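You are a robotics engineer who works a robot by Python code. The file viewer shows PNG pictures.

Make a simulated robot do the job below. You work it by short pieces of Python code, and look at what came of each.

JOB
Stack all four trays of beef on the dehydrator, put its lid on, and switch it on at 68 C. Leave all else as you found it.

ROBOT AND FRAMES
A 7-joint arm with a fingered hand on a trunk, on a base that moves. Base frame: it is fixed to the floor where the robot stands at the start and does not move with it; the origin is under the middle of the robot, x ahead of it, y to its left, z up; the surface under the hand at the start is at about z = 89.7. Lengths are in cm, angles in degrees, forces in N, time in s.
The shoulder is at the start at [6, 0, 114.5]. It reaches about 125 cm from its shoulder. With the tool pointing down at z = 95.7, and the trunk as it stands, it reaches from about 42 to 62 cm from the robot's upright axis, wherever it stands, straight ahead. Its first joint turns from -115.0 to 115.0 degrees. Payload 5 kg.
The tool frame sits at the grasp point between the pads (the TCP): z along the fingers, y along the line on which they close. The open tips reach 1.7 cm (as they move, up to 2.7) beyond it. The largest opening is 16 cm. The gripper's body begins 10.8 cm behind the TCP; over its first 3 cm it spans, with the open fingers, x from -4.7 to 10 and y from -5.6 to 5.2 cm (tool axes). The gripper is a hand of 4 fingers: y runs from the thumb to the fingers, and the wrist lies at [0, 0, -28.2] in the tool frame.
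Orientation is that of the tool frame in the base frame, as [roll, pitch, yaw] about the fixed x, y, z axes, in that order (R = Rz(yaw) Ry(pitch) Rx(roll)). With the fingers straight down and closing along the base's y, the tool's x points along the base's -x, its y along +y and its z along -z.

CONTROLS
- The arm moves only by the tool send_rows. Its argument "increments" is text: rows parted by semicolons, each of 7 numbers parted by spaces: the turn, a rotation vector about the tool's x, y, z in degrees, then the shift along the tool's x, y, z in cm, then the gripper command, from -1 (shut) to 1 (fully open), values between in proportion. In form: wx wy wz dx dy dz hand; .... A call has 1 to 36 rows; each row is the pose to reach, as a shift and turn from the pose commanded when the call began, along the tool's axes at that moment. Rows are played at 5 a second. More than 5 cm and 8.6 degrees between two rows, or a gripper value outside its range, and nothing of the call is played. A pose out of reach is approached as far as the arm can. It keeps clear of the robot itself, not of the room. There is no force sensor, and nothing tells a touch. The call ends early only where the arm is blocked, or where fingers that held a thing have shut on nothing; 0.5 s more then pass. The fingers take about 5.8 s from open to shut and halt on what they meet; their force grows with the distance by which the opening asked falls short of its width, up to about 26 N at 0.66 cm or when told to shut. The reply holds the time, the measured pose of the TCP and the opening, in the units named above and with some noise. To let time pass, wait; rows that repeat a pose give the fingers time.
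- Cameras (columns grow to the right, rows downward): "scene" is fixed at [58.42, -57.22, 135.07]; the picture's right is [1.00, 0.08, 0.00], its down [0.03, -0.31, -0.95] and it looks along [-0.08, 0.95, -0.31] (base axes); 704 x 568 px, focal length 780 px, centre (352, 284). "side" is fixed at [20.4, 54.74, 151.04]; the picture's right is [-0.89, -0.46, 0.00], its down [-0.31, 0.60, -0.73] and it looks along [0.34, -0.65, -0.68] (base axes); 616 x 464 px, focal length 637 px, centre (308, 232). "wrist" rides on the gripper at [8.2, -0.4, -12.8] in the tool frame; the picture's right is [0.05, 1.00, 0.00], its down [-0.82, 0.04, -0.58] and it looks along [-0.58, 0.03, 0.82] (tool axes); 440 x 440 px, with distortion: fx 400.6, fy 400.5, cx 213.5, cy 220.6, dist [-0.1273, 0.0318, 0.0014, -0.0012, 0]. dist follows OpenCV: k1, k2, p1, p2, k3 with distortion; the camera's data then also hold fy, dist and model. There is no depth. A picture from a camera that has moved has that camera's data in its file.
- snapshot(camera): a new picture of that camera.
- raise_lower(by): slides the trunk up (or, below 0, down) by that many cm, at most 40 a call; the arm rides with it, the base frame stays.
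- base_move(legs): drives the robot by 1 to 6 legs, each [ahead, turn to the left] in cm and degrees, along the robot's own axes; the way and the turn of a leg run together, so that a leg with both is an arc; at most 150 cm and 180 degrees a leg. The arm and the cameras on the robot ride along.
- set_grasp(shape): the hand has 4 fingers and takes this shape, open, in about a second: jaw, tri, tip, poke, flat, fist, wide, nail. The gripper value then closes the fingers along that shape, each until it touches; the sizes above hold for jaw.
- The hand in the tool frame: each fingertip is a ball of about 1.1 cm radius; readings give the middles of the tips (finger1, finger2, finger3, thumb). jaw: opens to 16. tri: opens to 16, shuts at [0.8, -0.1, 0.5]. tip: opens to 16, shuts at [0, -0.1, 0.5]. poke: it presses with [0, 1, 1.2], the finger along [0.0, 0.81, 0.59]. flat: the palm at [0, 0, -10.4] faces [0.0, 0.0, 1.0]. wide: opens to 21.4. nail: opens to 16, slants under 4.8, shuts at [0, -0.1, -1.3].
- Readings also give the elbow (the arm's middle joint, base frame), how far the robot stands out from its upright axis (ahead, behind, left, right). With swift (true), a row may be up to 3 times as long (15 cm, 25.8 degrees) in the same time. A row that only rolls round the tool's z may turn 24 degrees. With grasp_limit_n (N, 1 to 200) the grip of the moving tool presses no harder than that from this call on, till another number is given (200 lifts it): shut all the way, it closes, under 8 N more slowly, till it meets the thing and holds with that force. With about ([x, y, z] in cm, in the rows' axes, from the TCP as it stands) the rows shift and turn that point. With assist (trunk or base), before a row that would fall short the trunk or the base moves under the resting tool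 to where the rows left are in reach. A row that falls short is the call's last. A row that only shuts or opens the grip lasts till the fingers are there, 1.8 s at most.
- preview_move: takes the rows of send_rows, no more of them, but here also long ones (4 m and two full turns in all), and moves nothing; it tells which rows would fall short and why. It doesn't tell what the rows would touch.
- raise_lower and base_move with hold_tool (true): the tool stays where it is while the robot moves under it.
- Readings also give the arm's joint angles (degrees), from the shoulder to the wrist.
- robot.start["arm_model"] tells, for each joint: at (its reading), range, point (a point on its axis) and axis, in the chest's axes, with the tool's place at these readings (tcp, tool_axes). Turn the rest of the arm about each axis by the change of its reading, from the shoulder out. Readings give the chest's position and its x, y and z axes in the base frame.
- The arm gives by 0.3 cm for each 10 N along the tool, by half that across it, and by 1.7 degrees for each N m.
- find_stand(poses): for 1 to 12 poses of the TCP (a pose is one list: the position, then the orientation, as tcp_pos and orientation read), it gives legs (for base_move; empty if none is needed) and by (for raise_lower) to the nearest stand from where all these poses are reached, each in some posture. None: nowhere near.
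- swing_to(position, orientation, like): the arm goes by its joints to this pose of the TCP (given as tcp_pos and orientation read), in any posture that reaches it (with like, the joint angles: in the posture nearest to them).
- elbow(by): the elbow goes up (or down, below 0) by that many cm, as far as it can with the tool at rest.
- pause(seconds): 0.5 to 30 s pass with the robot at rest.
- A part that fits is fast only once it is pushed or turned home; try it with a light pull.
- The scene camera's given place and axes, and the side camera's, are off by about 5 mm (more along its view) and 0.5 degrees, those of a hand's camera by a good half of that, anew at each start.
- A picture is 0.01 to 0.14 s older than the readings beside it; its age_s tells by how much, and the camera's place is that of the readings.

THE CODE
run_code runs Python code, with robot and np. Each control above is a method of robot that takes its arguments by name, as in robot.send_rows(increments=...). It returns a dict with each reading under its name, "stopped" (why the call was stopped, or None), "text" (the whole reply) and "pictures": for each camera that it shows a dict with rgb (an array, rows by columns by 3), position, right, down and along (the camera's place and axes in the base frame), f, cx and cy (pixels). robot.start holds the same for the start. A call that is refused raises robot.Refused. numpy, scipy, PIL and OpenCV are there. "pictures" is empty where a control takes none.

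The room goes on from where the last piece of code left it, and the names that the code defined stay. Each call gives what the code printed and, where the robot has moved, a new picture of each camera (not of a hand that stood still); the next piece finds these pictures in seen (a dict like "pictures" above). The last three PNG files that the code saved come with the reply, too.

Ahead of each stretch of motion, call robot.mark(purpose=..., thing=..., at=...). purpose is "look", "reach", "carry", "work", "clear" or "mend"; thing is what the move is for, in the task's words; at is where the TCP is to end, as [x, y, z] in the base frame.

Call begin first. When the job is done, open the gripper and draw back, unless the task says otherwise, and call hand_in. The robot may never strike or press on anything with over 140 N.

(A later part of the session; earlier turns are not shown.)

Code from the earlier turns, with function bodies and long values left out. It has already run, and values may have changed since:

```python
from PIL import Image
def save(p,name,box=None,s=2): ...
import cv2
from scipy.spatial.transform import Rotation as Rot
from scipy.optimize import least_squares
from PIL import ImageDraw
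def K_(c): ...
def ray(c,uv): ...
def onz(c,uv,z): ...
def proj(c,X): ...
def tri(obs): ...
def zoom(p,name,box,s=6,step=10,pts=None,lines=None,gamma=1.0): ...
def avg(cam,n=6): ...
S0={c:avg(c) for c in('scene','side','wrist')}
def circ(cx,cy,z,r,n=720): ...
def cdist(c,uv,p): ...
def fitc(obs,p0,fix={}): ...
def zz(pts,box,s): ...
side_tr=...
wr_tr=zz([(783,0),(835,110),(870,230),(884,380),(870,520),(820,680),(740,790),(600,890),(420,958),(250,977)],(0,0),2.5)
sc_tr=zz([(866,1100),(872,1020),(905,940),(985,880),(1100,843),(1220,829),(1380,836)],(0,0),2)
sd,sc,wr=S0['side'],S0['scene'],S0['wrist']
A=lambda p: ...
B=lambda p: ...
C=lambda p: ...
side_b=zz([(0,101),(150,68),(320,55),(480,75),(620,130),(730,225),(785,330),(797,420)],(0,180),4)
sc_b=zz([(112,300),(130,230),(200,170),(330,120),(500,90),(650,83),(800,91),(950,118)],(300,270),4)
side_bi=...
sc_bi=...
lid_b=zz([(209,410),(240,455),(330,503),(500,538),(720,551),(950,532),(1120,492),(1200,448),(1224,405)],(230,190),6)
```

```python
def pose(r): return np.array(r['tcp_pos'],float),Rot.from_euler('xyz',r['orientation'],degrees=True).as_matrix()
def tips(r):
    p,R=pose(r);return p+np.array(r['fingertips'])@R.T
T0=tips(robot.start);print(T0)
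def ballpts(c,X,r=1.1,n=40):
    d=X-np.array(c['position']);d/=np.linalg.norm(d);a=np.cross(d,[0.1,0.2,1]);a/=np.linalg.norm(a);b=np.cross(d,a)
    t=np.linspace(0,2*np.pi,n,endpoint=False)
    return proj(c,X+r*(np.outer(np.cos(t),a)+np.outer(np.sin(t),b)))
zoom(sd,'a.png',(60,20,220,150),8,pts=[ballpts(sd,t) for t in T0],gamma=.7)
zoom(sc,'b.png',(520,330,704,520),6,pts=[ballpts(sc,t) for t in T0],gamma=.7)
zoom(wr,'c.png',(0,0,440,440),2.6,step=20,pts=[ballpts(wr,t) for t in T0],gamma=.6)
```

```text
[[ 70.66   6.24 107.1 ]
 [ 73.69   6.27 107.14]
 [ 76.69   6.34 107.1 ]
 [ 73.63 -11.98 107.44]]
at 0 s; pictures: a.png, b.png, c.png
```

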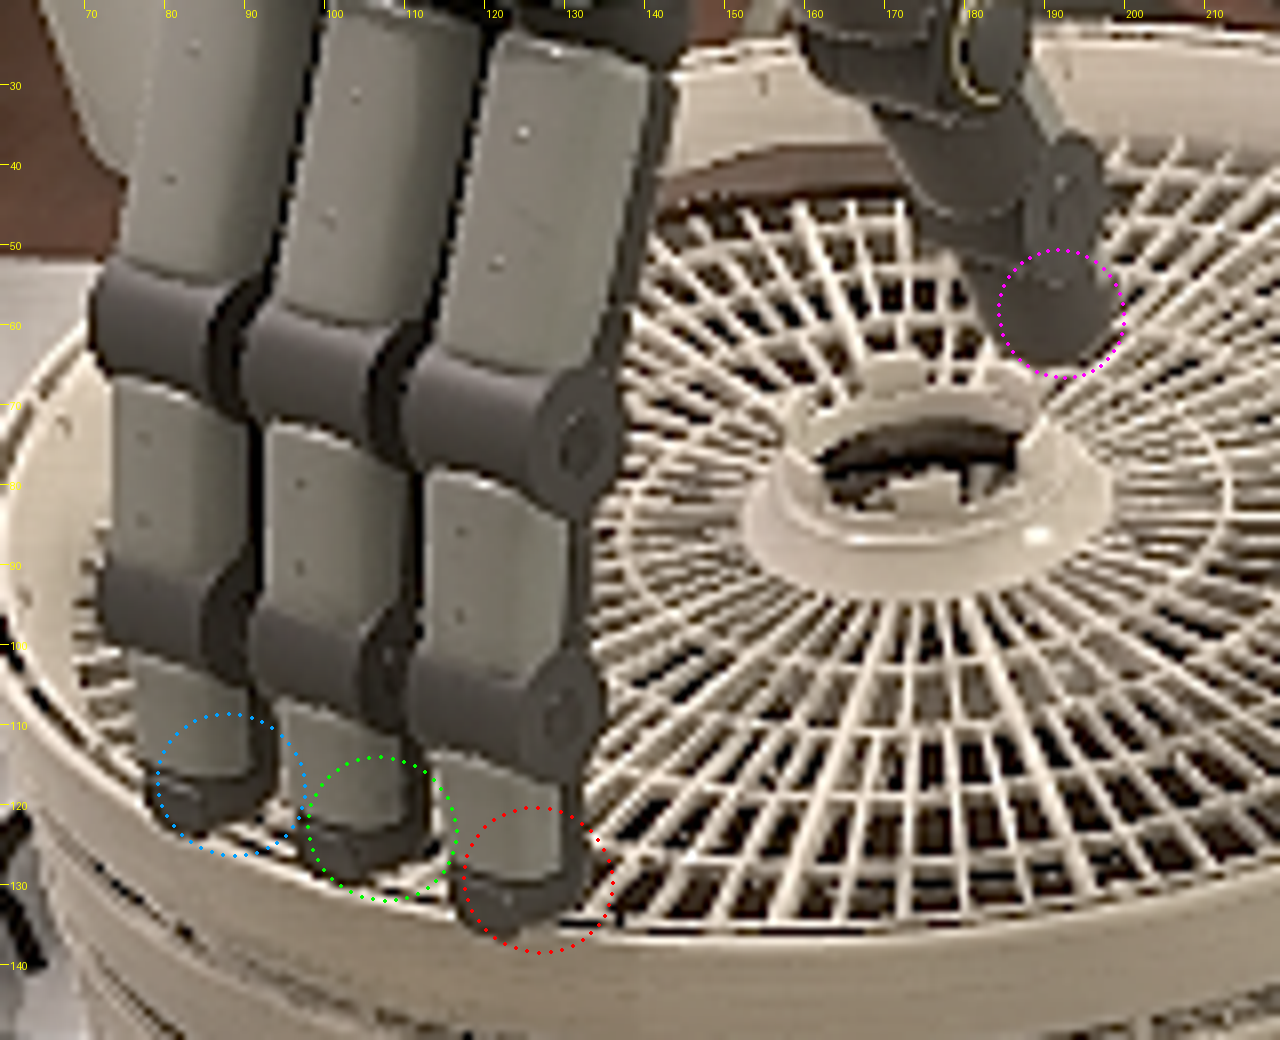

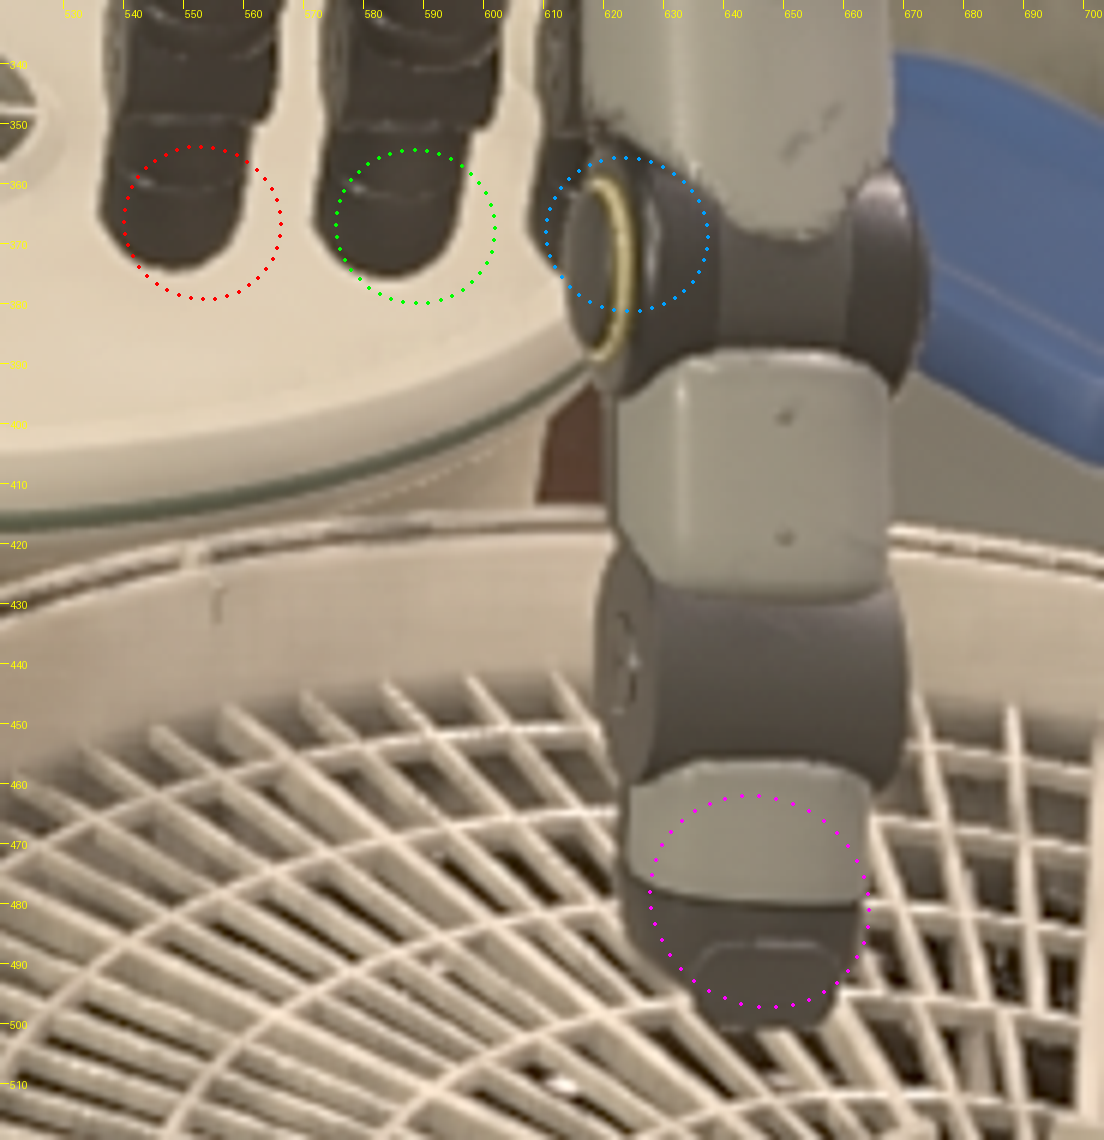

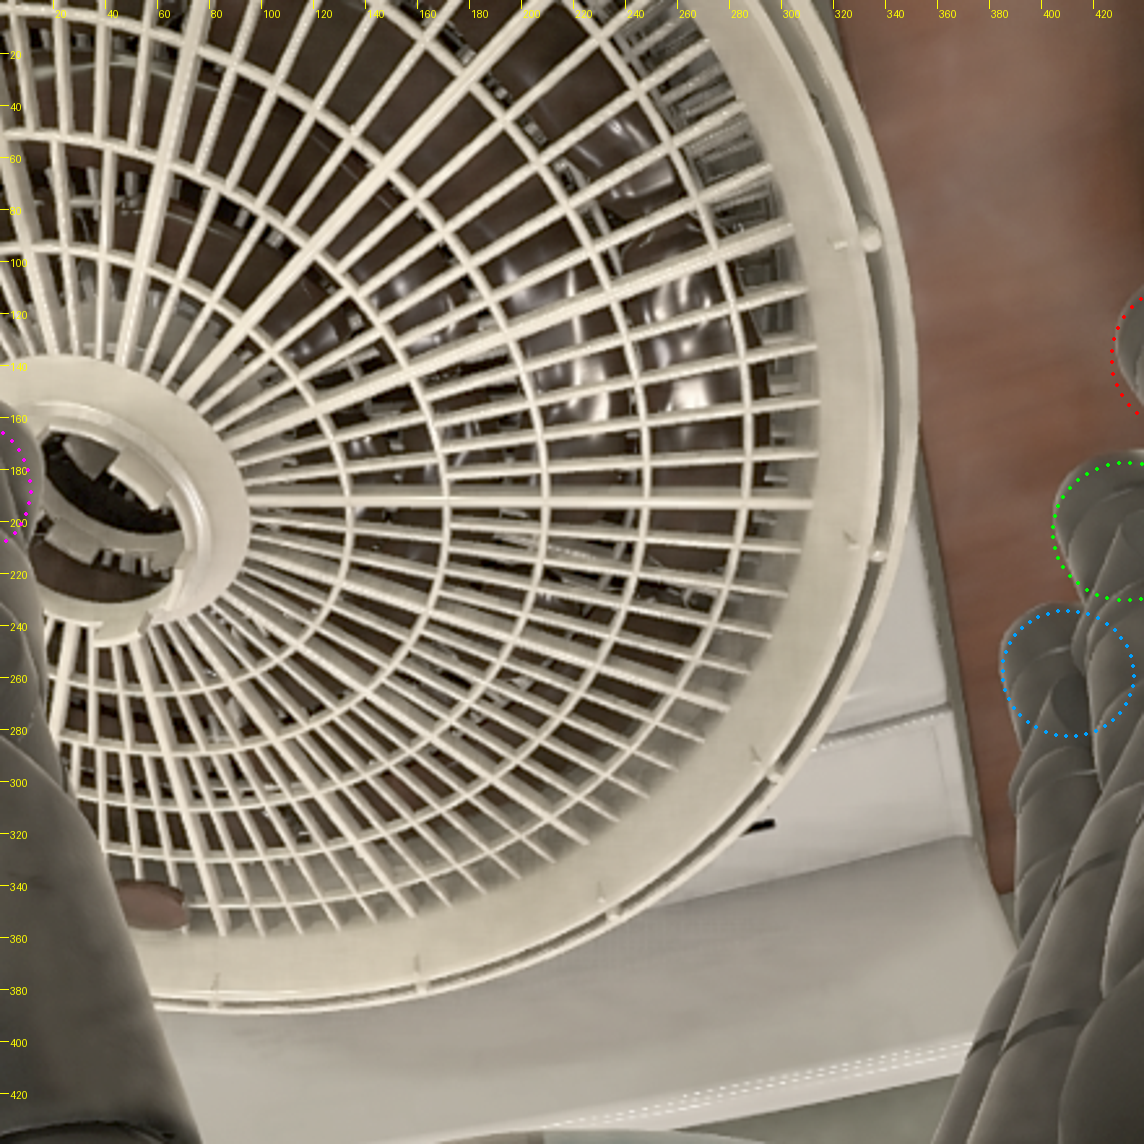

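```python
CAL={'side':np.zeros(6),'scene':np.zeros(6),'wrist':np.zeros(6)}
def cname(c): return 'wrist' if 'dist' in c else ('scene' if c['f']>700 else 'side')
def cal(c,q=None):
    if q is None: q=CAL[cname(c)]
    M=np.stack([c['right'],c['down'],c['along']],1).astype(float)
    U,_,Vt=np.linalg.svd(M);M=U@Vt
    M2=M@Rot.from_rotvec(np.radians(q[:3])).as_matrix()
    d=dict(c);d['position']=np.array(c['position'])+M@q[3:];d['right'],d['down'],d['along']=M2.T
    return d
W=lambda p: zz(p,(0,0),2.6)
wr_r=[W([(50,247),(180,287),(290,367),(347,500),(320,610),(230,678),(130,693)]),
      W([(50,137),(200,180),(340,290),(420,400),(445,500),(400,650),(290,730),(130,752)]),
      W([(50,13),(250,70),(420,205),(520,370),(545,500),(490,660),(350,775),(150,805)]),
      W([(430,45),(540,165),(620,320),(646,500),(590,660),(430,805),(200,858)]),
      W([(620,55),(700,200),(748,370),(740,540),(680,690),(520,830),(260,907)])]
for p in wr_r: print(fitc([(wr,p)],[77,-13,101.3,8],fix={2:101.3}))
print('hub',fitc([(wr,W([(50,355),(150,378),(220,435),(249,510),(235,580),(190,616)]))],[77,-13,101.3,3],fix={2:101.3}))
print('hub',fitc([(sd,zz([(742,512),(780,570),(900,601),(1040,572),(1112,495),(1080,440)],(60,20),8))],[77,-13,101.3,3],fix={2:101.3}))
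print('rim',fitc([(wr,wr_tr)],[77,-13,103.7,17],fix={2:103.7}))
print('rim',fitc([(sd,side_tr)],[77,-13,103.7,17],fix={2:103.7}))
print('rim',fitc([(sc,sc_tr)],[77,-13,103.7,17],fix={2:103.7}))
```

```text
(array([ 77.58470788, -12.8707057 , 101.3       ,   5.67101373]), np.float64(0.8510962516872801))
(array([ 77.6240286 , -12.91165391, 101.3       ,   7.80019365]), np.float64(0.9207014317393174))
(array([ 77.5131545 , -12.82907763, 101.3       ,   9.87789233]), np.float64(0.8952118587451121))
(array([ 77.47563248, -12.83682404, 101.3       ,  12.05110887]), np.float64(1.045937919167095))
(array([ 77.53269869, -12.85934806, 101.3       ,  14.3482555 ]), np.float64(0.8268982128784998))
hub (array([ 77.67967715, -12.86044128, 101.3       ,   3.52309117]), np.float64(0.357863619554628))
hub (array([ 79.00032682, -13.9033679 , 101.3       ,   3.5423238 ]), np.float64(0.20762432578187096))
rim (array([ 77.32964284, -12.44525173, 103.7       ,  16.76432079]), np.float64(1.29373068697209))
rim (array([ 78.23390646, -12.96684999, 103.7       ,  17.22856147]), np.float64(0.654705412034532))
rim (array([ 78.05698553, -13.43215848, 103.7       ,  18.07787126]), np.float64(0.9959533404572511))
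at 0 s; pictures: none, as the robot has not moved
```

```python
from scipy.ndimage import map_coordinates, gaussian_filter1d
def gray(c): return c['rgb'].astype(float).mean(2)
def snap(c,p,angs,mode,w=3.0,thr=6,tl=1.0,chan=None):
    """points on circle p refined along the image normal. mode: 'ridge','valley','out-' (darker outward),'out+'"""
    g=gray(c) if chan is None else c['rgb'][:,:,chan].astype(float);out=[]
    for a in np.radians(angs):
        u=np.array([np.cos(a),np.sin(a),0]);X=np.array(p[:3])+u*p[3]
        q=proj(c,[X,X+0.05*np.array([-u[1],u[0],0]),X+0.05*u])
        t=q[1]-q[0];t/=np.linalg.norm(t);n=np.array([t[1],-t[0]])
        if n@(q[2]-q[0])<0:n=-n
        if not(w+2<q[0,0]<g.shape[1]-w-3 and w+2<q[0,1]<g.shape[0]-w-3): continue
        s=np.arange(-w-2,w+2.01,0.1)
        pr=np.mean([map_coordinates(g,[q[0,1]+s*n[1]+k*t[1],q[0,0]+s*n[0]+k*t[0]],order=1) for k in(-tl,0,tl)],0)
        if mode=='ridge': r=-gaussian_filter1d(pr,11,order=2)*100
        elif mode=='valley': r=gaussian_filter1d(pr,11,order=2)*100
        elif mode=='out-': r=-gaussian_filter1d(pr,5,order=1)*10
        else: r=gaussian_filter1d(pr,5,order=1)*10
        m=np.abs(s)<=w;i=np.argmax(np.where(m,r,-1e9))
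        if r[i]>thr and abs(s[i])<w-.15: out.append(q[0]+s[i]*n)
    return np.array(out).reshape(-1,2)
def rfit(c,uv,p0,fix):
    def full(q):
        p=np.array(q,float)
        for k,v in fix.items(): p[k]=v
        return p
    r=least_squares(lambda q:cdist(c,uv,full(q)),p0,loss='soft_l1',f_scale=.3);return full(r.x),r.fun
def track(c,uv0,z,p0,angs,mode,w=2.5,thr=5,it=2,**k):
    p,_=fitc([(c,uv0)],p0,fix={2:z})
    for i in range(it):
        uv=snap(c,p,angs,mode,w=w,thr=thr,**k);p,e=rfit(c,uv,p,{2:z})
    return uv[np.abs(e)<1.5],p,np.median(np.abs(e))
FE={}
for k,p in enumerate(wr_r):
    uv,pp,e=track(wr,p,101.3,[77,-13,101.3,8],np.arange(0,180,2.),'ridge',w=3);FE[('ring%d'%k,'wrist')]=uv;print(k,len(uv),pp.round(2),e)
uv,pp,e=track(wr,wr_tr,103.7,[77,-13,103.7,17],np.arange(0,140,2.),'out-',w=4,thr=4);FE[('trim','wrist')]=uv;print(len(uv),pp,e)
zoom(wr,'a.png',(0,0,440,440),3,step=20,pts=[v for k,v in FE.items() if k[1]=='wrist'])
zoom(sc,'b.png',(425,405,704,568),5)
zoom(sd,'c.png',(130,15,300,145),8)
```

```text
0 86 [ 77.65 -12.86 101.3    5.7 ] 0.08865316978163705
1 87 [ 77.65 -12.86 101.3    7.83] 0.1008278216754519
2 83 [ 77.64 -12.85 101.3    9.98] 0.09597231254461162
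3 70 [ 77.64 -12.82 101.3   12.12] 0.07193557055837418
4 67 [ 77.64 -12.82 101.3   14.29] 0.09467996832356473
63 [ 77.20485721 -12.55822805 103.7         16.74171195] 0.09102923137470495
at 0 s; pictures: a.png, b.png, c.png
```

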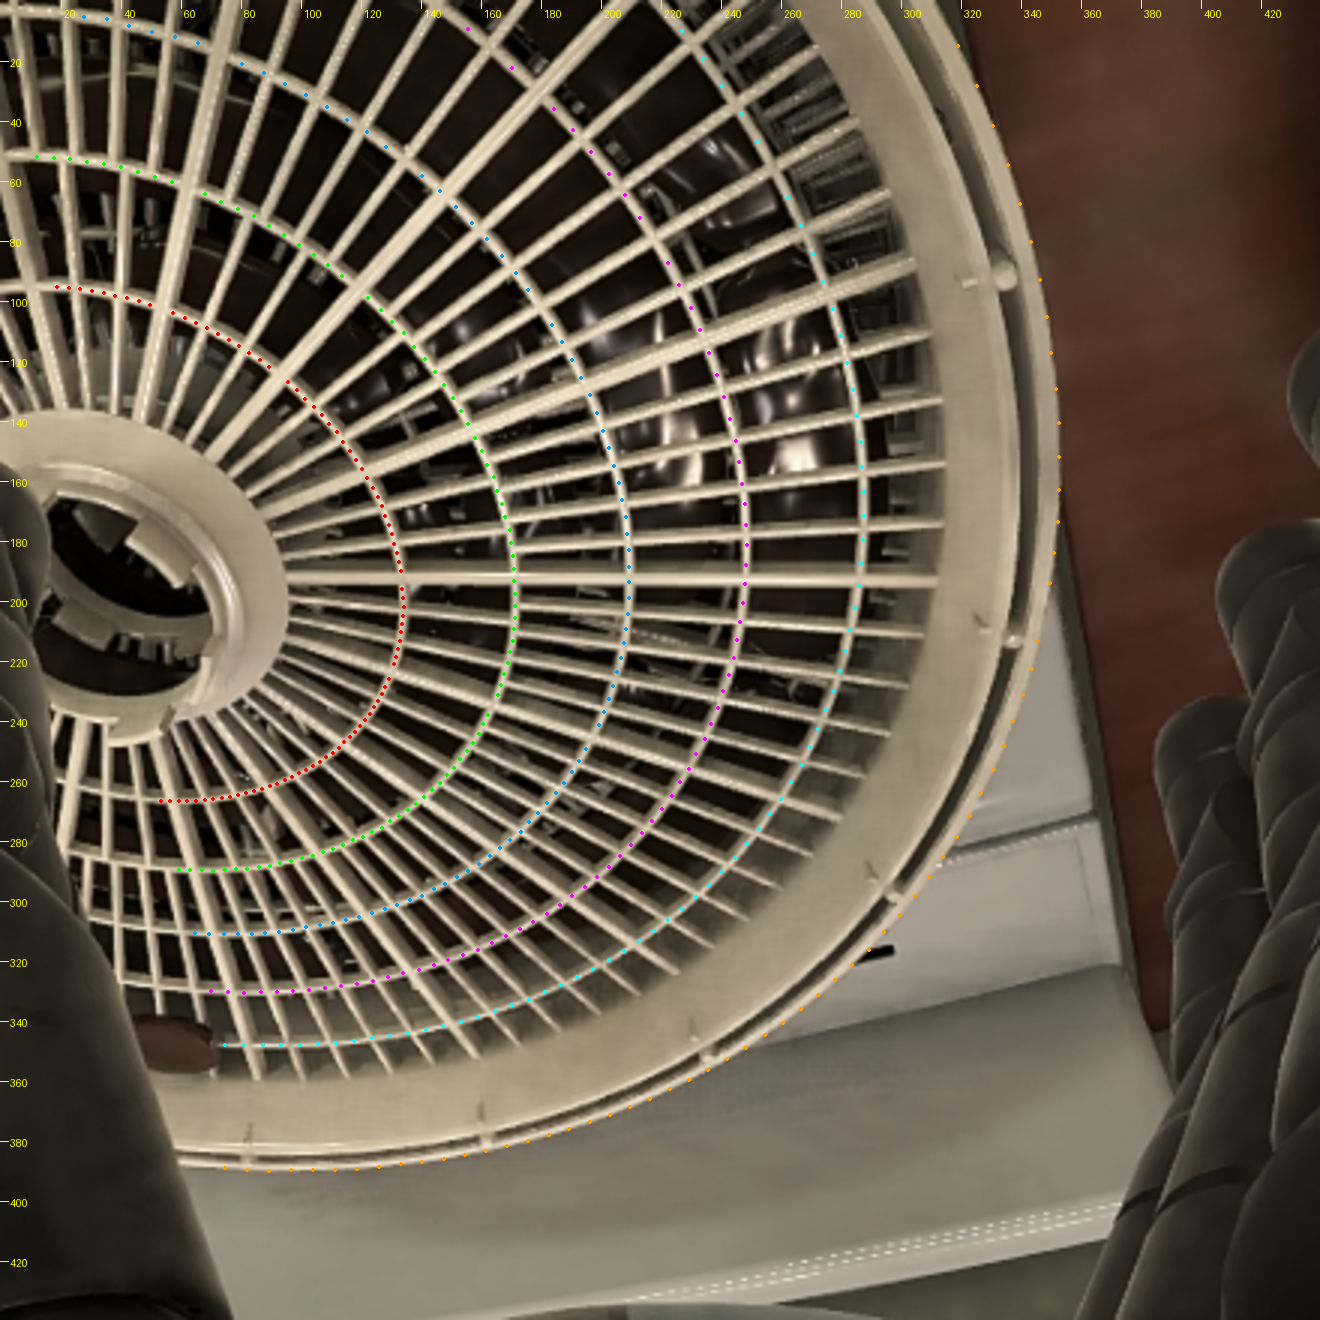

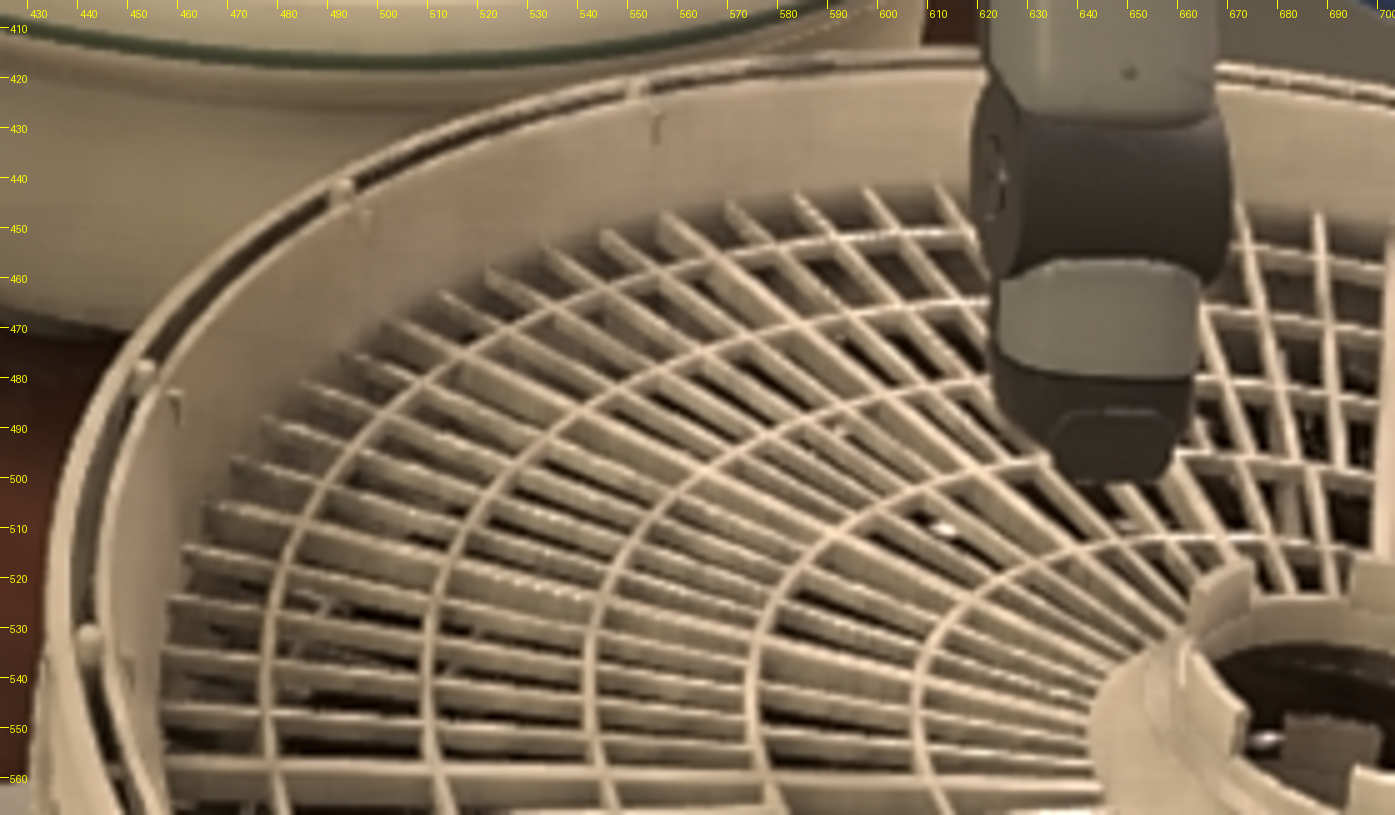

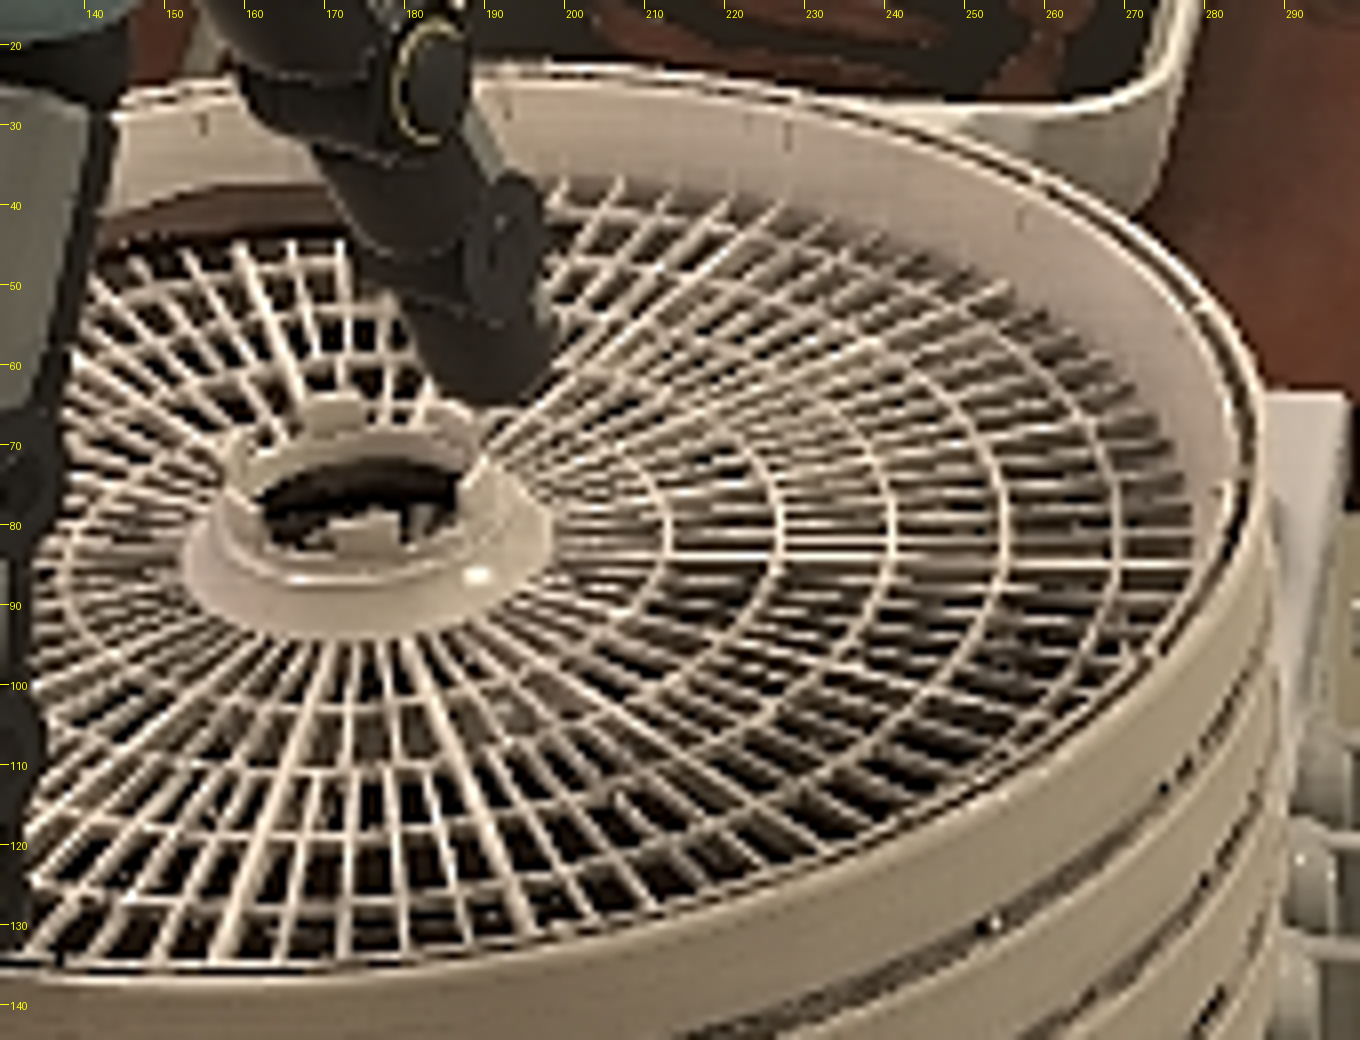

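```python
Bc=lambda p: zz(p,(425,405),5);Cc=lambda p: zz(p,(130,15),8)
sc_r=[Bc([(932,790),(917,705),(935,640),(1000,585),(1100,548),(1220,538),(1340,548)]),
      Bc([(765,780),(751,700),(775,600),(870,515),(970,472),(1040,460),(1280,465)]),
      Bc([(602,780),(590,680),(615,570),(705,472),(830,410),(960,383),(1300,392)]),
      Bc([(437,780),(427,670),(460,530),(580,412),(760,335),(950,302),(1300,315)]),
      Bc([(276,780),(267,660),(300,520),(425,382),(620,283),(800,243),(950,233),(1300,255)])]
sd_r=[Cc([(668,525),(640,470),(650,590),(560,665),(430,705),(310,712),(160,690),(65,580),(110,470),(250,380),(340,360)]),
      Cc([(780,525),(745,445),(755,610),(640,705),(430,768),(290,773),(130,745)]),
      Cc([(892,525),(850,425),(850,650),(680,765),(430,830),(250,835),(100,808)]),
      Cc([(1004,525),(950,410),(930,690),(750,805),(430,897),(230,905),(60,885)]),
      Cc([(1118,525),(1060,400),(960,310),(1090,620),(1020,710),(730,225),(600,210)])]
for k,p in enumerate(sc_r):
    uv,pp,e=track(sc,p,101.5,[77,-13,101.3,6+2*k],np.arange(40,200,2.),'ridge',w=2,thr=4);FE[('ring%d'%k,'scene')]=uv;print(k,len(uv),pp.round(2),e)
for k,p in enumerate(sd_r):
    uv,pp,e=track(sd,p,101.5,[77,-13,101.3,6+2*k],np.arange(100 if k<4 else 190,260,2.),'ridge',w=1.5,thr=4);FE[('ring%d'%k,'side')]=uv;print(k,len(uv),pp.round(2),e)
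# dark groove between the two walls
uv,pp,e=track(sc,Bc([(125,780),(88,620),(95,490),(190,310),(420,160),(720,75),(900,64),(1300,82)]),103.7,[77,-13,103.7,17],np.arange(40,200,2.),'valley',w=2,thr=3);FE[('groove','scene')]=uv;print(len(uv),pp,e)
uv,pp,e=track(sd,np.r_[Cc([(180,95),(560,77),(850,120),(1080,205),(1215,330),(1247,440),(1200,590),(1050,745),(800,872),(500,950),(200,970)]),zz([(90,450),(115,365),(110,520)],(40,0),5)],103.7,[77,-13,103.7,17],np.arange(0,360,2.),'valley',w=1.5,thr=6);FE[('groove','side')]=uv;print(len(uv),pp,e)
uv,pp,e=track(wr,zz([(900,20),(985,190),(1030,430),(1005,680),(900,895),(715,1055),(490,1140),(280,1160)],(0,0),3),103.7,[77,-13,103.7,17],np.arange(0,100,2.),'valley',w=2.5,thr=3);FE[('groove','wrist')]=uv;print(len(uv),pp,e)
# base: outer silhouette, wall foot, grille
uv,pp,e=track(sd,side_b,100,[66,29,100,18],np.arange(215,360,2.),'out-',w=2,thr=5);FE[('bout','side')]=uv;print(len(uv),pp,e)
uv,pp,e=track(sc,sc_b,100,[66,29,100,18],np.arange(50,180,1.),'out-',w=2,thr=10);FE[('bout','scene')]=uv;print(len(uv),pp,e)
zoom(sd,'a.png',(0,0,310,464),3,pts=[v for k,v in FE.items() if k[1]=='side'])
zoom(sc,'b.png',(300,270,704,568),3.4,pts=[v for k,v in FE.items() if k[1]=='scene'])
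im=Image.new('RGB',(1200,1500));zoom(sd,'t.png',(0,255,120,355),10);im.paste(Image.open('t.png'),(0,0));zoom(sc,'t.png',(415,320,535,370),10);im.paste(Image.open('t.png'),(0,1000));
import os;os.remove('t.png');im.save('c.png')
```

```text
0 57 [ 77.59 -12.18 101.5    5.68] 0.09885075599453418
1 51 [ 77.61 -12.21 101.5    7.88] 0.09065648211426086
2 54 [ 77.59 -12.16 101.5   10.02] 0.11082484463880284
3 49 [ 77.53 -12.14 101.5   12.15] 0.10824395410430128
4 49 [ 77.49 -12.1  101.5   14.28] 0.10708843091296988
0 80 [ 78.68 -13.41 101.5    5.77] 0.1462757199007076
1 80 [ 78.62 -13.39 101.5    7.9 ] 0.1552648553776244
2 80 [ 78.61 -13.38 101.5   10.05] 0.10786104026599576
3 80 [ 78.57 -13.37 101.5   12.2 ] 0.10643643282256889
4 35 [ 78.62 -13.37 101.5   14.39] 0.09376205250815864
55 [ 77.22139143 -12.60861795 103.7         16.51435803] 0.2528372496502345
116 [ 78.11271225 -12.8226952  103.7         16.75981118] 0.0962808192304321
48 [ 77.2606593  -12.50357258 103.7         16.14799532] 0.09852005090573282
56 [ 67.0976553   28.23507064 100.          17.48201468] 0.09067913535470257
69 [ 65.58060953  30.2927422  100.          17.45356444] 0.14901679598307963
at 0 s; pictures: a.png, b.png, c.png
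```

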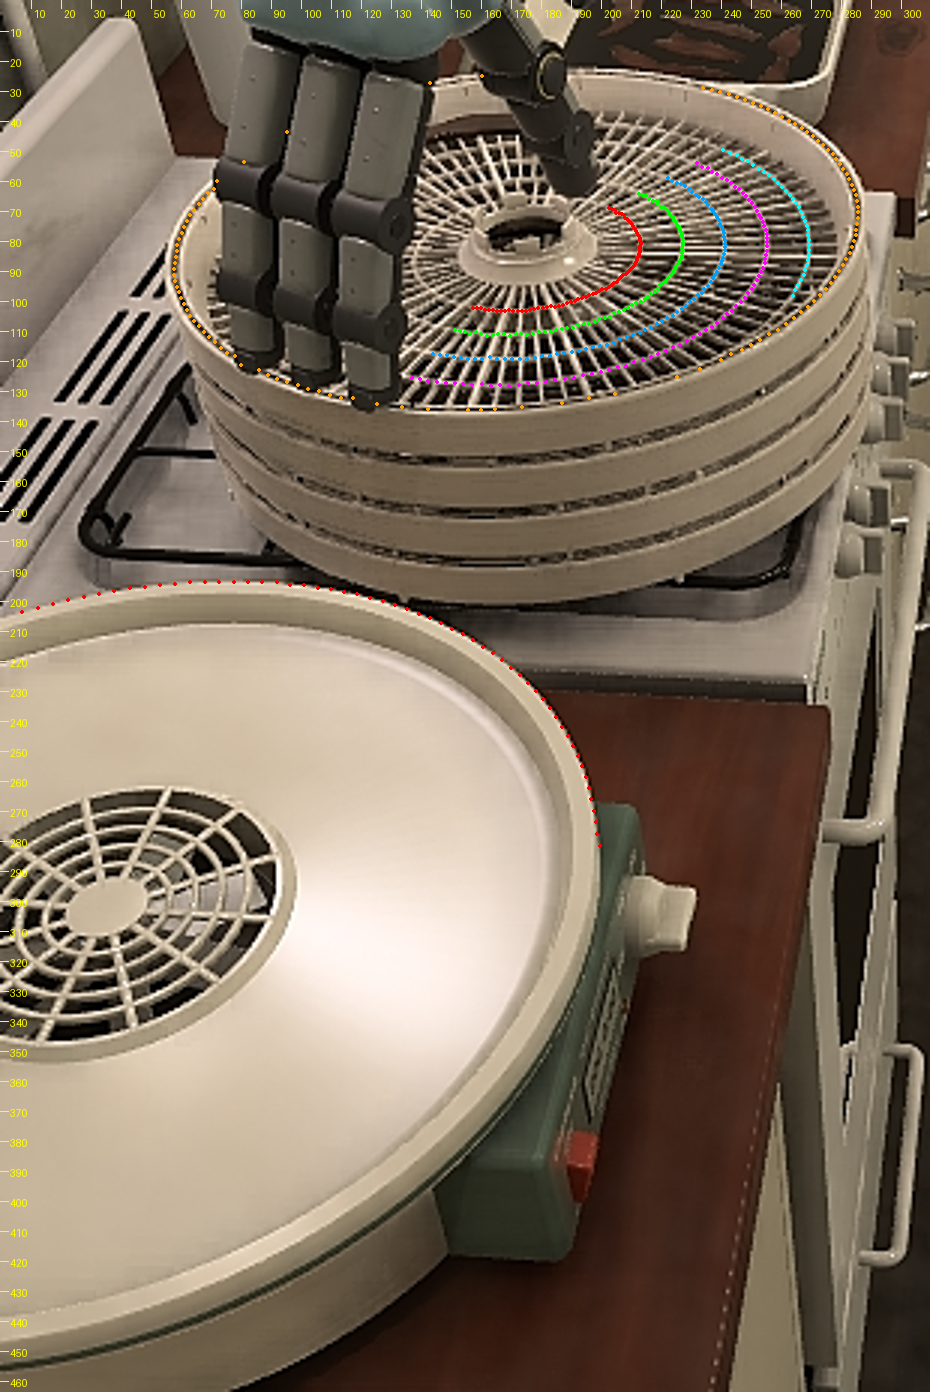

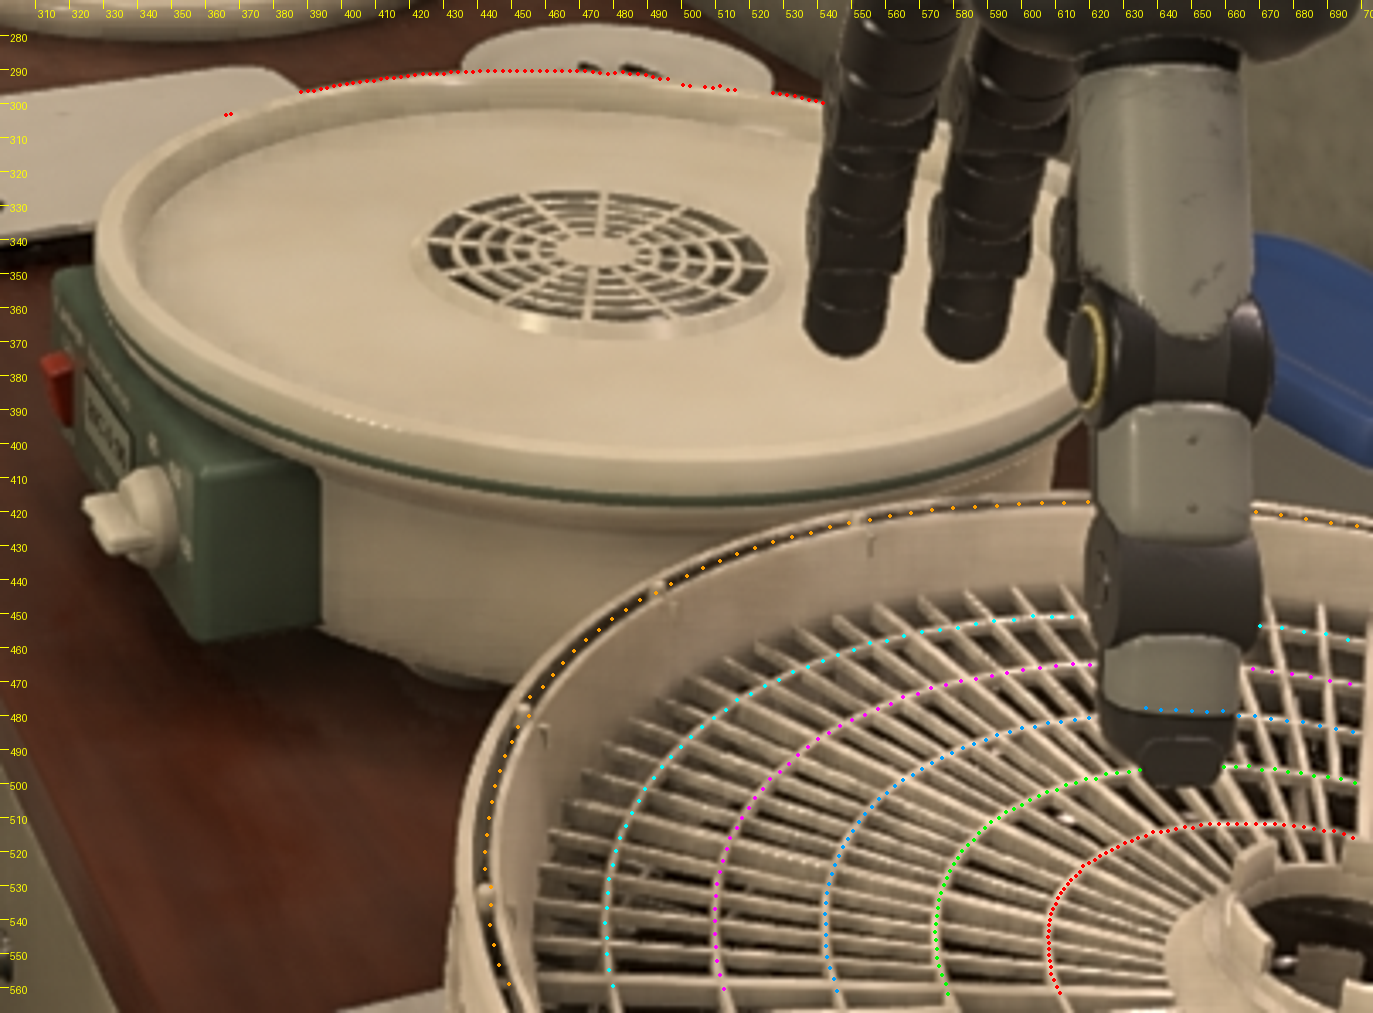

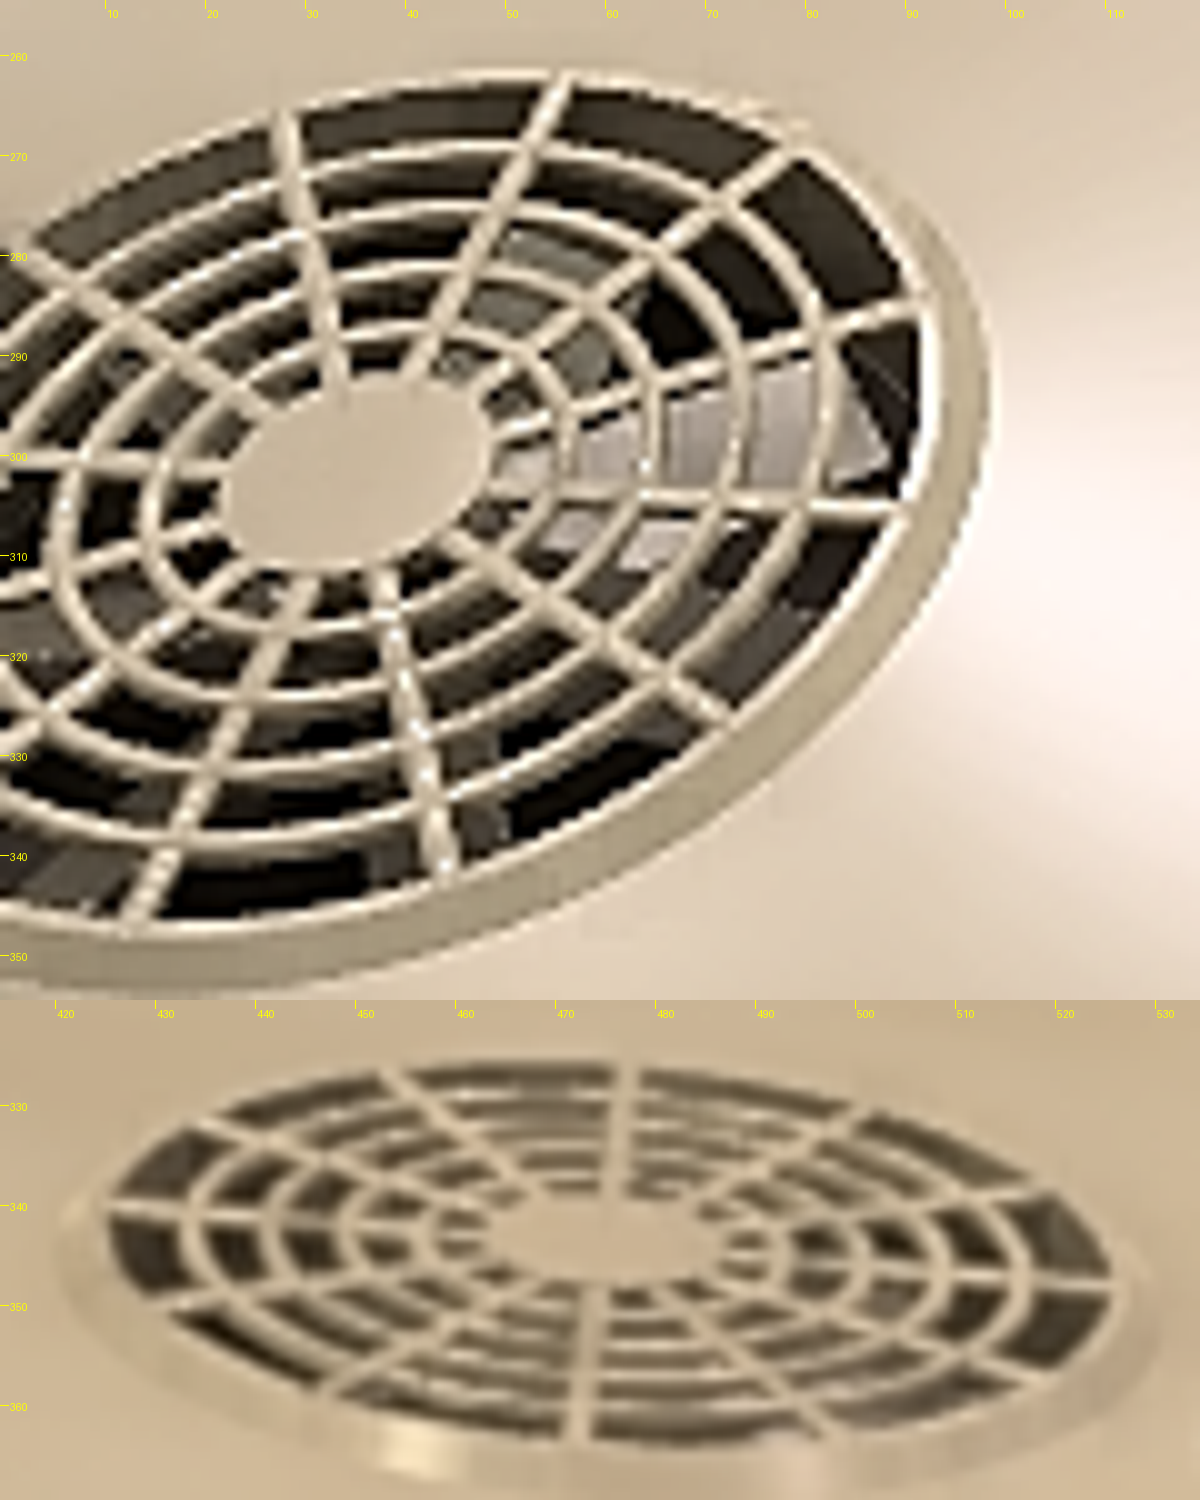

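```python
uv,pp,e=track(sd,zz([(72,287),(295,180),(525,150),(722,200),(822,335),(802,507),(665,677),(433,803),(178,838)],(0,255),10),100,[66,29,100,5],np.arange(0,360,3.),'ridge',w=2,thr=5);FE[('gr','side')]=uv;print(len(uv),pp,e)
uv,pp,e=track(sc,zz([(192,213),(265,145),(425,103),(625,93),(820,135),(975,205),(1020,283),(965,355),(795,403),(582,410),(365,372),(235,297)],(415,320),10),100,[66,29,100,5],np.arange(0,360,3.),'ridge',w=1.3,thr=3);FE[('gr','scene')]=uv;print(len(uv),pp,e)
uv,pp,e=track(sc,zz([(170,420),(240,473),(370,530),(560,573),(780,591),(1000,580),(1150,543),(1250,502)],(300,270),4),98.5,[66,29,100,17.5],np.arange(200,310,2.),'valley',w=2,thr=5);FE[('green','scene')]=uv;print(len(uv),pp,e)
uv,pp,e=track(sd,zz([(10,1101),(200,1062),(400,980),(550,880),(650,785),(725,680)],(0,180),4),98.5,[66,29,100,17.5],np.arange(110,165,1.),'valley',w=2,thr=5);FE[('green','side')]=uv;print(len(uv),pp,e)
TIPOBS=[(sd,T0[0],zz([(520,868)],(60,20),8)[0]),(sd,T0[1],zz([(360,817)],(60,20),8)[0]),(sd,T0[2],zz([(207,772)],(60,20),8)[0]),(sd,T0[3],zz([(1045,303)],(60,20),8)[0]),
        (sc,T0[0],zz([(174,198)],(520,330),6)[0]),(sc,T0[1],zz([(388,205)],(520,330),6)[0]),(sc,T0[3],zz([(747,915)],(520,330),6)[0]),
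        (wr,T0[1],W([(1135,528)])[0]),(wr,T0[2],W([(1067,670)])[0])]
names=['tx','ty','zf','r0','dr','zt','rg','ro','bx','by','zb','rb','zg','rgr','zgreen','rgreen']
x0=[77.6,-12.8,101.5,5.7,2.15,103.7,16.5,17.1,66,29,100.3,17.4,100,4.6,98.5,17.6]
def circles(v):
    d={'ring%d'%k:[v['tx'],v['ty'],v['zf'],v['r0']+k*v['dr']] for k in range(5)}
    d['groove']=[v['tx'],v['ty'],v['zt'],v['rg']];d['trim']=[v['tx'],v['ty'],v['zt'],v['ro']]
    d['bout']=[v['bx'],v['by'],v['zb'],v['rb']];d['gr']=[v['bx'],v['by'],v['zg'],v['rgr']];d['green']=[v['bx'],v['by'],v['zgreen'],v['rgreen']]
    return {k:np.array(x) for k,x in d.items()}
SIG={'side':np.array([.35,.35,.35,.35,.35,.7]),'scene':np.array([.35,.35,.35,.35,.35,.7]),'wrist':np.array([.2,.2,.2,.2,.2,.35])}
def res(x):
    q={n:x[6*i:6*i+6] for i,n in enumerate(CAL)};v=dict(zip(names,x[18:]));cs=circles(v)
    cc={n:cal(S0[n],q[n]) for n in q};out=[q[n]/SIG[n] for n in q]
    for (f,n),uv in FE.items(): out.append(cdist(cc[n],uv,cs[f])/0.4*np.sqrt(6/len(uv)))
    for c,X,uv in TIPOBS: out.append((proj(cal(c,q[cname(c)]),X)[0]-uv)/(4 if 'dist' in c else 2))
    return np.concatenate(out)
r=least_squares(res,np.r_[np.zeros(18),x0],loss='soft_l1')
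cov=np.linalg.inv(r.jac.T@r.jac);s=np.sqrt(np.diag(cov))
for i,n in enumerate(CAL): CAL[n]=r.x[6*i:6*i+6];print(n,CAL[n].round(2))
V=dict(zip(names,r.x[18:]));print({n:(round(V[n],2),round(e,2)) for n,e in zip(names,s[18:])});print(r.cost)
cs=circles(V)
for (f,n),uv in FE.items():
    e=cdist(cal(S0[n]),uv,cs[f]);print(f,n,e.mean().round(2),e.std().round(2))
for c,X,uv in TIPOBS: print(cname(c),(proj(cal(c),X)[0]-uv).round(1))
```

```text
88 [ 66.35334363  28.55806515 100.           4.7930141 ] 0.08742231394554291
118 [ 65.67641954  28.12795832 100.           4.79884348] 0.18465449445161863
55 [66.0367984  30.68538515 98.5        17.73890164] 0.06397230622810723
39 [67.15930575 28.16062036 98.5        17.35623368] 0.017065282330304722
side [-0.13  0.18 -0.   -0.01 -0.05  0.5 ]
scene [-0.12  0.42 -0.17 -0.07  0.23  0.53]
wrist [-0.05  0.02 -0.07 -0.03  0.18 -0.14]
{'tx': (np.float64(77.62), np.float64(0.1)), 'ty': (np.float64(-12.79), np.float64(0.14)), 'zf': (np.float64(101.72), np.float64(0.11)), 'r0': (np.float64(5.64), np.float64(0.04)), 'dr': (np.float64(2.13), np.float64(0.01)), 'zt': (np.float64(103.49), np.float64(0.11)), 'rg': (np.float64(16.61), np.float64(0.11)), 'ro': (np.float64(17.15), np.float64(0.11)), 'bx': (np.float64(66.25), np.float64(0.13)), 'by': (np.float64(28.2), np.float64(0.2)), 'zb': (np.float64(100.39), np.float64(0.14)), 'rb': (np.float64(17.1), np.float64(0.13)), 'zg': (np.float64(99.62), np.float64(0.12)), 'rgr': (np.float64(4.78), np.float64(0.04)), 'zgreen': (np.float64(99.17), np.float64(0.13)), 'rgreen': (np.float64(17.12), np.float64(0.13))}
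30.200807501542236
ring0 wrist -0.16 0.09
ring1 wrist 0.13 0.14
ring2 wrist 0.17 0.18
ring3 wrist -0.03 0.16
ring4 wrist -0.1 0.17
trim wrist -0.0 0.17
ring0 scene -0.09 0.2
ring1 scene 0.05 0.2
ring2 scene -0.01 0.35
ring3 scene -0.0 0.21
ring4 scene 0.02 0.21
ring0 side 0.0 0.23
ring1 side -0.04 0.2
ring2 side 0.06 0.19
ring3 side 0.0 0.17
ring4 side 0.07 0.14
groove scene -0.0 0.46
groove side -0.13 0.23
groove wrist 0.02 0.27
bout side 0.02 0.17
bout scene -0.0 0.43
gr side 0.01 0.17
gr scene -0.02 0.22
green scene 0.01 0.07
green side -0.01 0.1
side [-1.  -0.3]
side [-0.7 -0.4]
side [-0.6 -0.3]
side [-0.6 -0.9]
scene [0.7 0.9]
scene [0.7 0.4]
scene [-1.  -5.3]
wrist [-5.2 -2.7]
wrist [-1. -3.]
at 0 s; pictures: none, as the robot has not moved
```

```python
csd,csc,cwr=cal(sd),cal(sc),cal(wr)
TC=np.array([V['tx'],V['ty']]);BC=np.array([V['bx'],V['by']])
def oncyl(c,uv,ctr,r,far=False):
    d=ray(c,uv);o=np.array(c['position']);oo=o[:2]-ctr
    a=(d[:,:2]**2).sum(1);b=2*d[:,:2]@oo;cc=oo@oo-r*r;t=(-b+(1 if far else -1)*np.sqrt(b*b-4*a*cc))/2/a
    return o+d*t[:,None]
def unroll(c,ctr,r,a0,a1,z0,z1,name,s=60):
    a=np.radians(np.linspace(a0,a1,int(abs(a1-a0)*np.pi/180*r*s/2)));z=np.arange(z1,z0,-1/s)
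    Aa,Z=np.meshgrid(a,z);X=np.stack([ctr[0]+r*np.cos(Aa),ctr[1]+r*np.sin(Aa),Z],-1).reshape(-1,3)
    uv=proj(c,X).reshape(*Aa.shape,2).astype(np.float32)
    im=Image.fromarray(cv2.remap(c['rgb'],uv[...,0],uv[...,1],cv2.INTER_CUBIC));d=ImageDraw.Draw(im)
    for k in np.arange(np.ceil(z0),z1,.5):
        y=(z1-k)*s;d.line([0,y,12,y],fill=(255,255,0));d.text((14,y-5),'%.1f'%k,fill=(255,255,0));d.line([im.width/2-4,y,im.width/2+4,y],fill=(255,255,0))
    im.save(name)
unroll(csd,TC,17.15,70,200,89,105,'a.png')
def rz(obs,ctr,z0,r0):
    r=least_squares(lambda q:np.concatenate([cdist(c,uv,np.r_[ctr,q]) for c,uv in obs]),[z0,r0]);return r.x.round(2),np.sqrt(np.mean(r.fun**2)).round(2)
Wc=lambda p: zz(p,(0,110),5);Sc=lambda p: zz(p,(560,440),8);Dc=lambda p: zz(p,(60,20),8)
print('hub foot',rz([(cwr,Wc([(100,132),(260,165),(400,260),(480,440),(440,580),(370,632)])),(csc,Sc([(662,880),(700,795),(685,990)])),(csd,Dc([(742,512),(780,570),(900,601),(1040,572),(1112,495)]))],TC,101.7,3.5))
print('hole lower edge',rz([(cwr,Wc([(90,580),(150,603),(220,610),(290,598),(330,570)])),(csc,Sc([(870,778),(940,755),(1030,750),(1140,762)])),(csd,Dc([(830,450),(900,427),(980,422)]))],TC,102,2.2))
print('hole upper edge',rz([(cwr,Wc([(100,272),(170,282),(225,305),(325,395),(352,460),(355,505),(100,630),(190,652)])),(csc,Sc([(940,685),(1070,680),(905,935),(1060,1012)]))],TC,102.6,2.2))
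print('tab top',rz([(cwr,Wc([(212,352),(260,388),(300,427),(185,688),(260,678),(340,548),(325,618)])),(csc,Sc([(1090,615),(1150,620),(840,655),(915,620),(820,750),(905,860),(1090,950)])),(csd,Dc([(895,357),(925,478)]))],TC,103.2,2.2))
print('base inner top',rz([(csd,side_bi),(csc,sc_bi)],BC,100.4,16.3))
print('base floor edge',rz([(csd,zz([(0,160),(150,123),(310,111),(480,131),(620,200),(715,310),(741,420)],(0,180),4)),(csc,zz([(162,300),(200,228),(330,166),(500,134),(650,128),(800,137)],(300,270),4))],BC,99,16))
print('tray inner top',rz([(cwr,zz([(868,10),(955,150),(1005,330),(1016,500),(985,690),(885,885),(700,1052),(480,1130),(280,1151)],(0,0),3)),(csc,Bc([(165,800),(112,620),(125,470),(215,315),(420,183),(720,92),(900,78)]))],TC,103.5,16.2))
print('tray floor edge',rz([(cwr,zz([(818,48),(890,192),(930,335),(944,463),(935,582),(890,735),(780,886),(640,994),(478,1058),(305,1080)],(0,0),3)),(csc,Bc([(165,765),(162,655),(182,550),(262,420),(440,292),(660,215),(865,187)]))],TC,101.7,15.6))
zoom(csd,'b.png',(50,120,300,215),5.6,gamma=.8)
```

```text
hub foot (array([101.78,   3.49]), np.float64(0.4))
hole lower edge (array([102.3 ,   2.38]), np.float64(0.29))
hole upper edge (array([102.96,   2.45]), np.float64(0.73))
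tab top (array([103.67,   2.46]), np.float64(0.5))
base inner top (array([100.36,  16.34]), np.float64(1.02))
base floor edge (array([99.4 , 15.63]), np.float64(0.59))
tray inner top (array([103.42,  16.42]), np.float64(1.65))
tray floor edge (array([101.73,  15.62]), np.float64(0.39))
at 0 s; pictures: a.png, b.png
```

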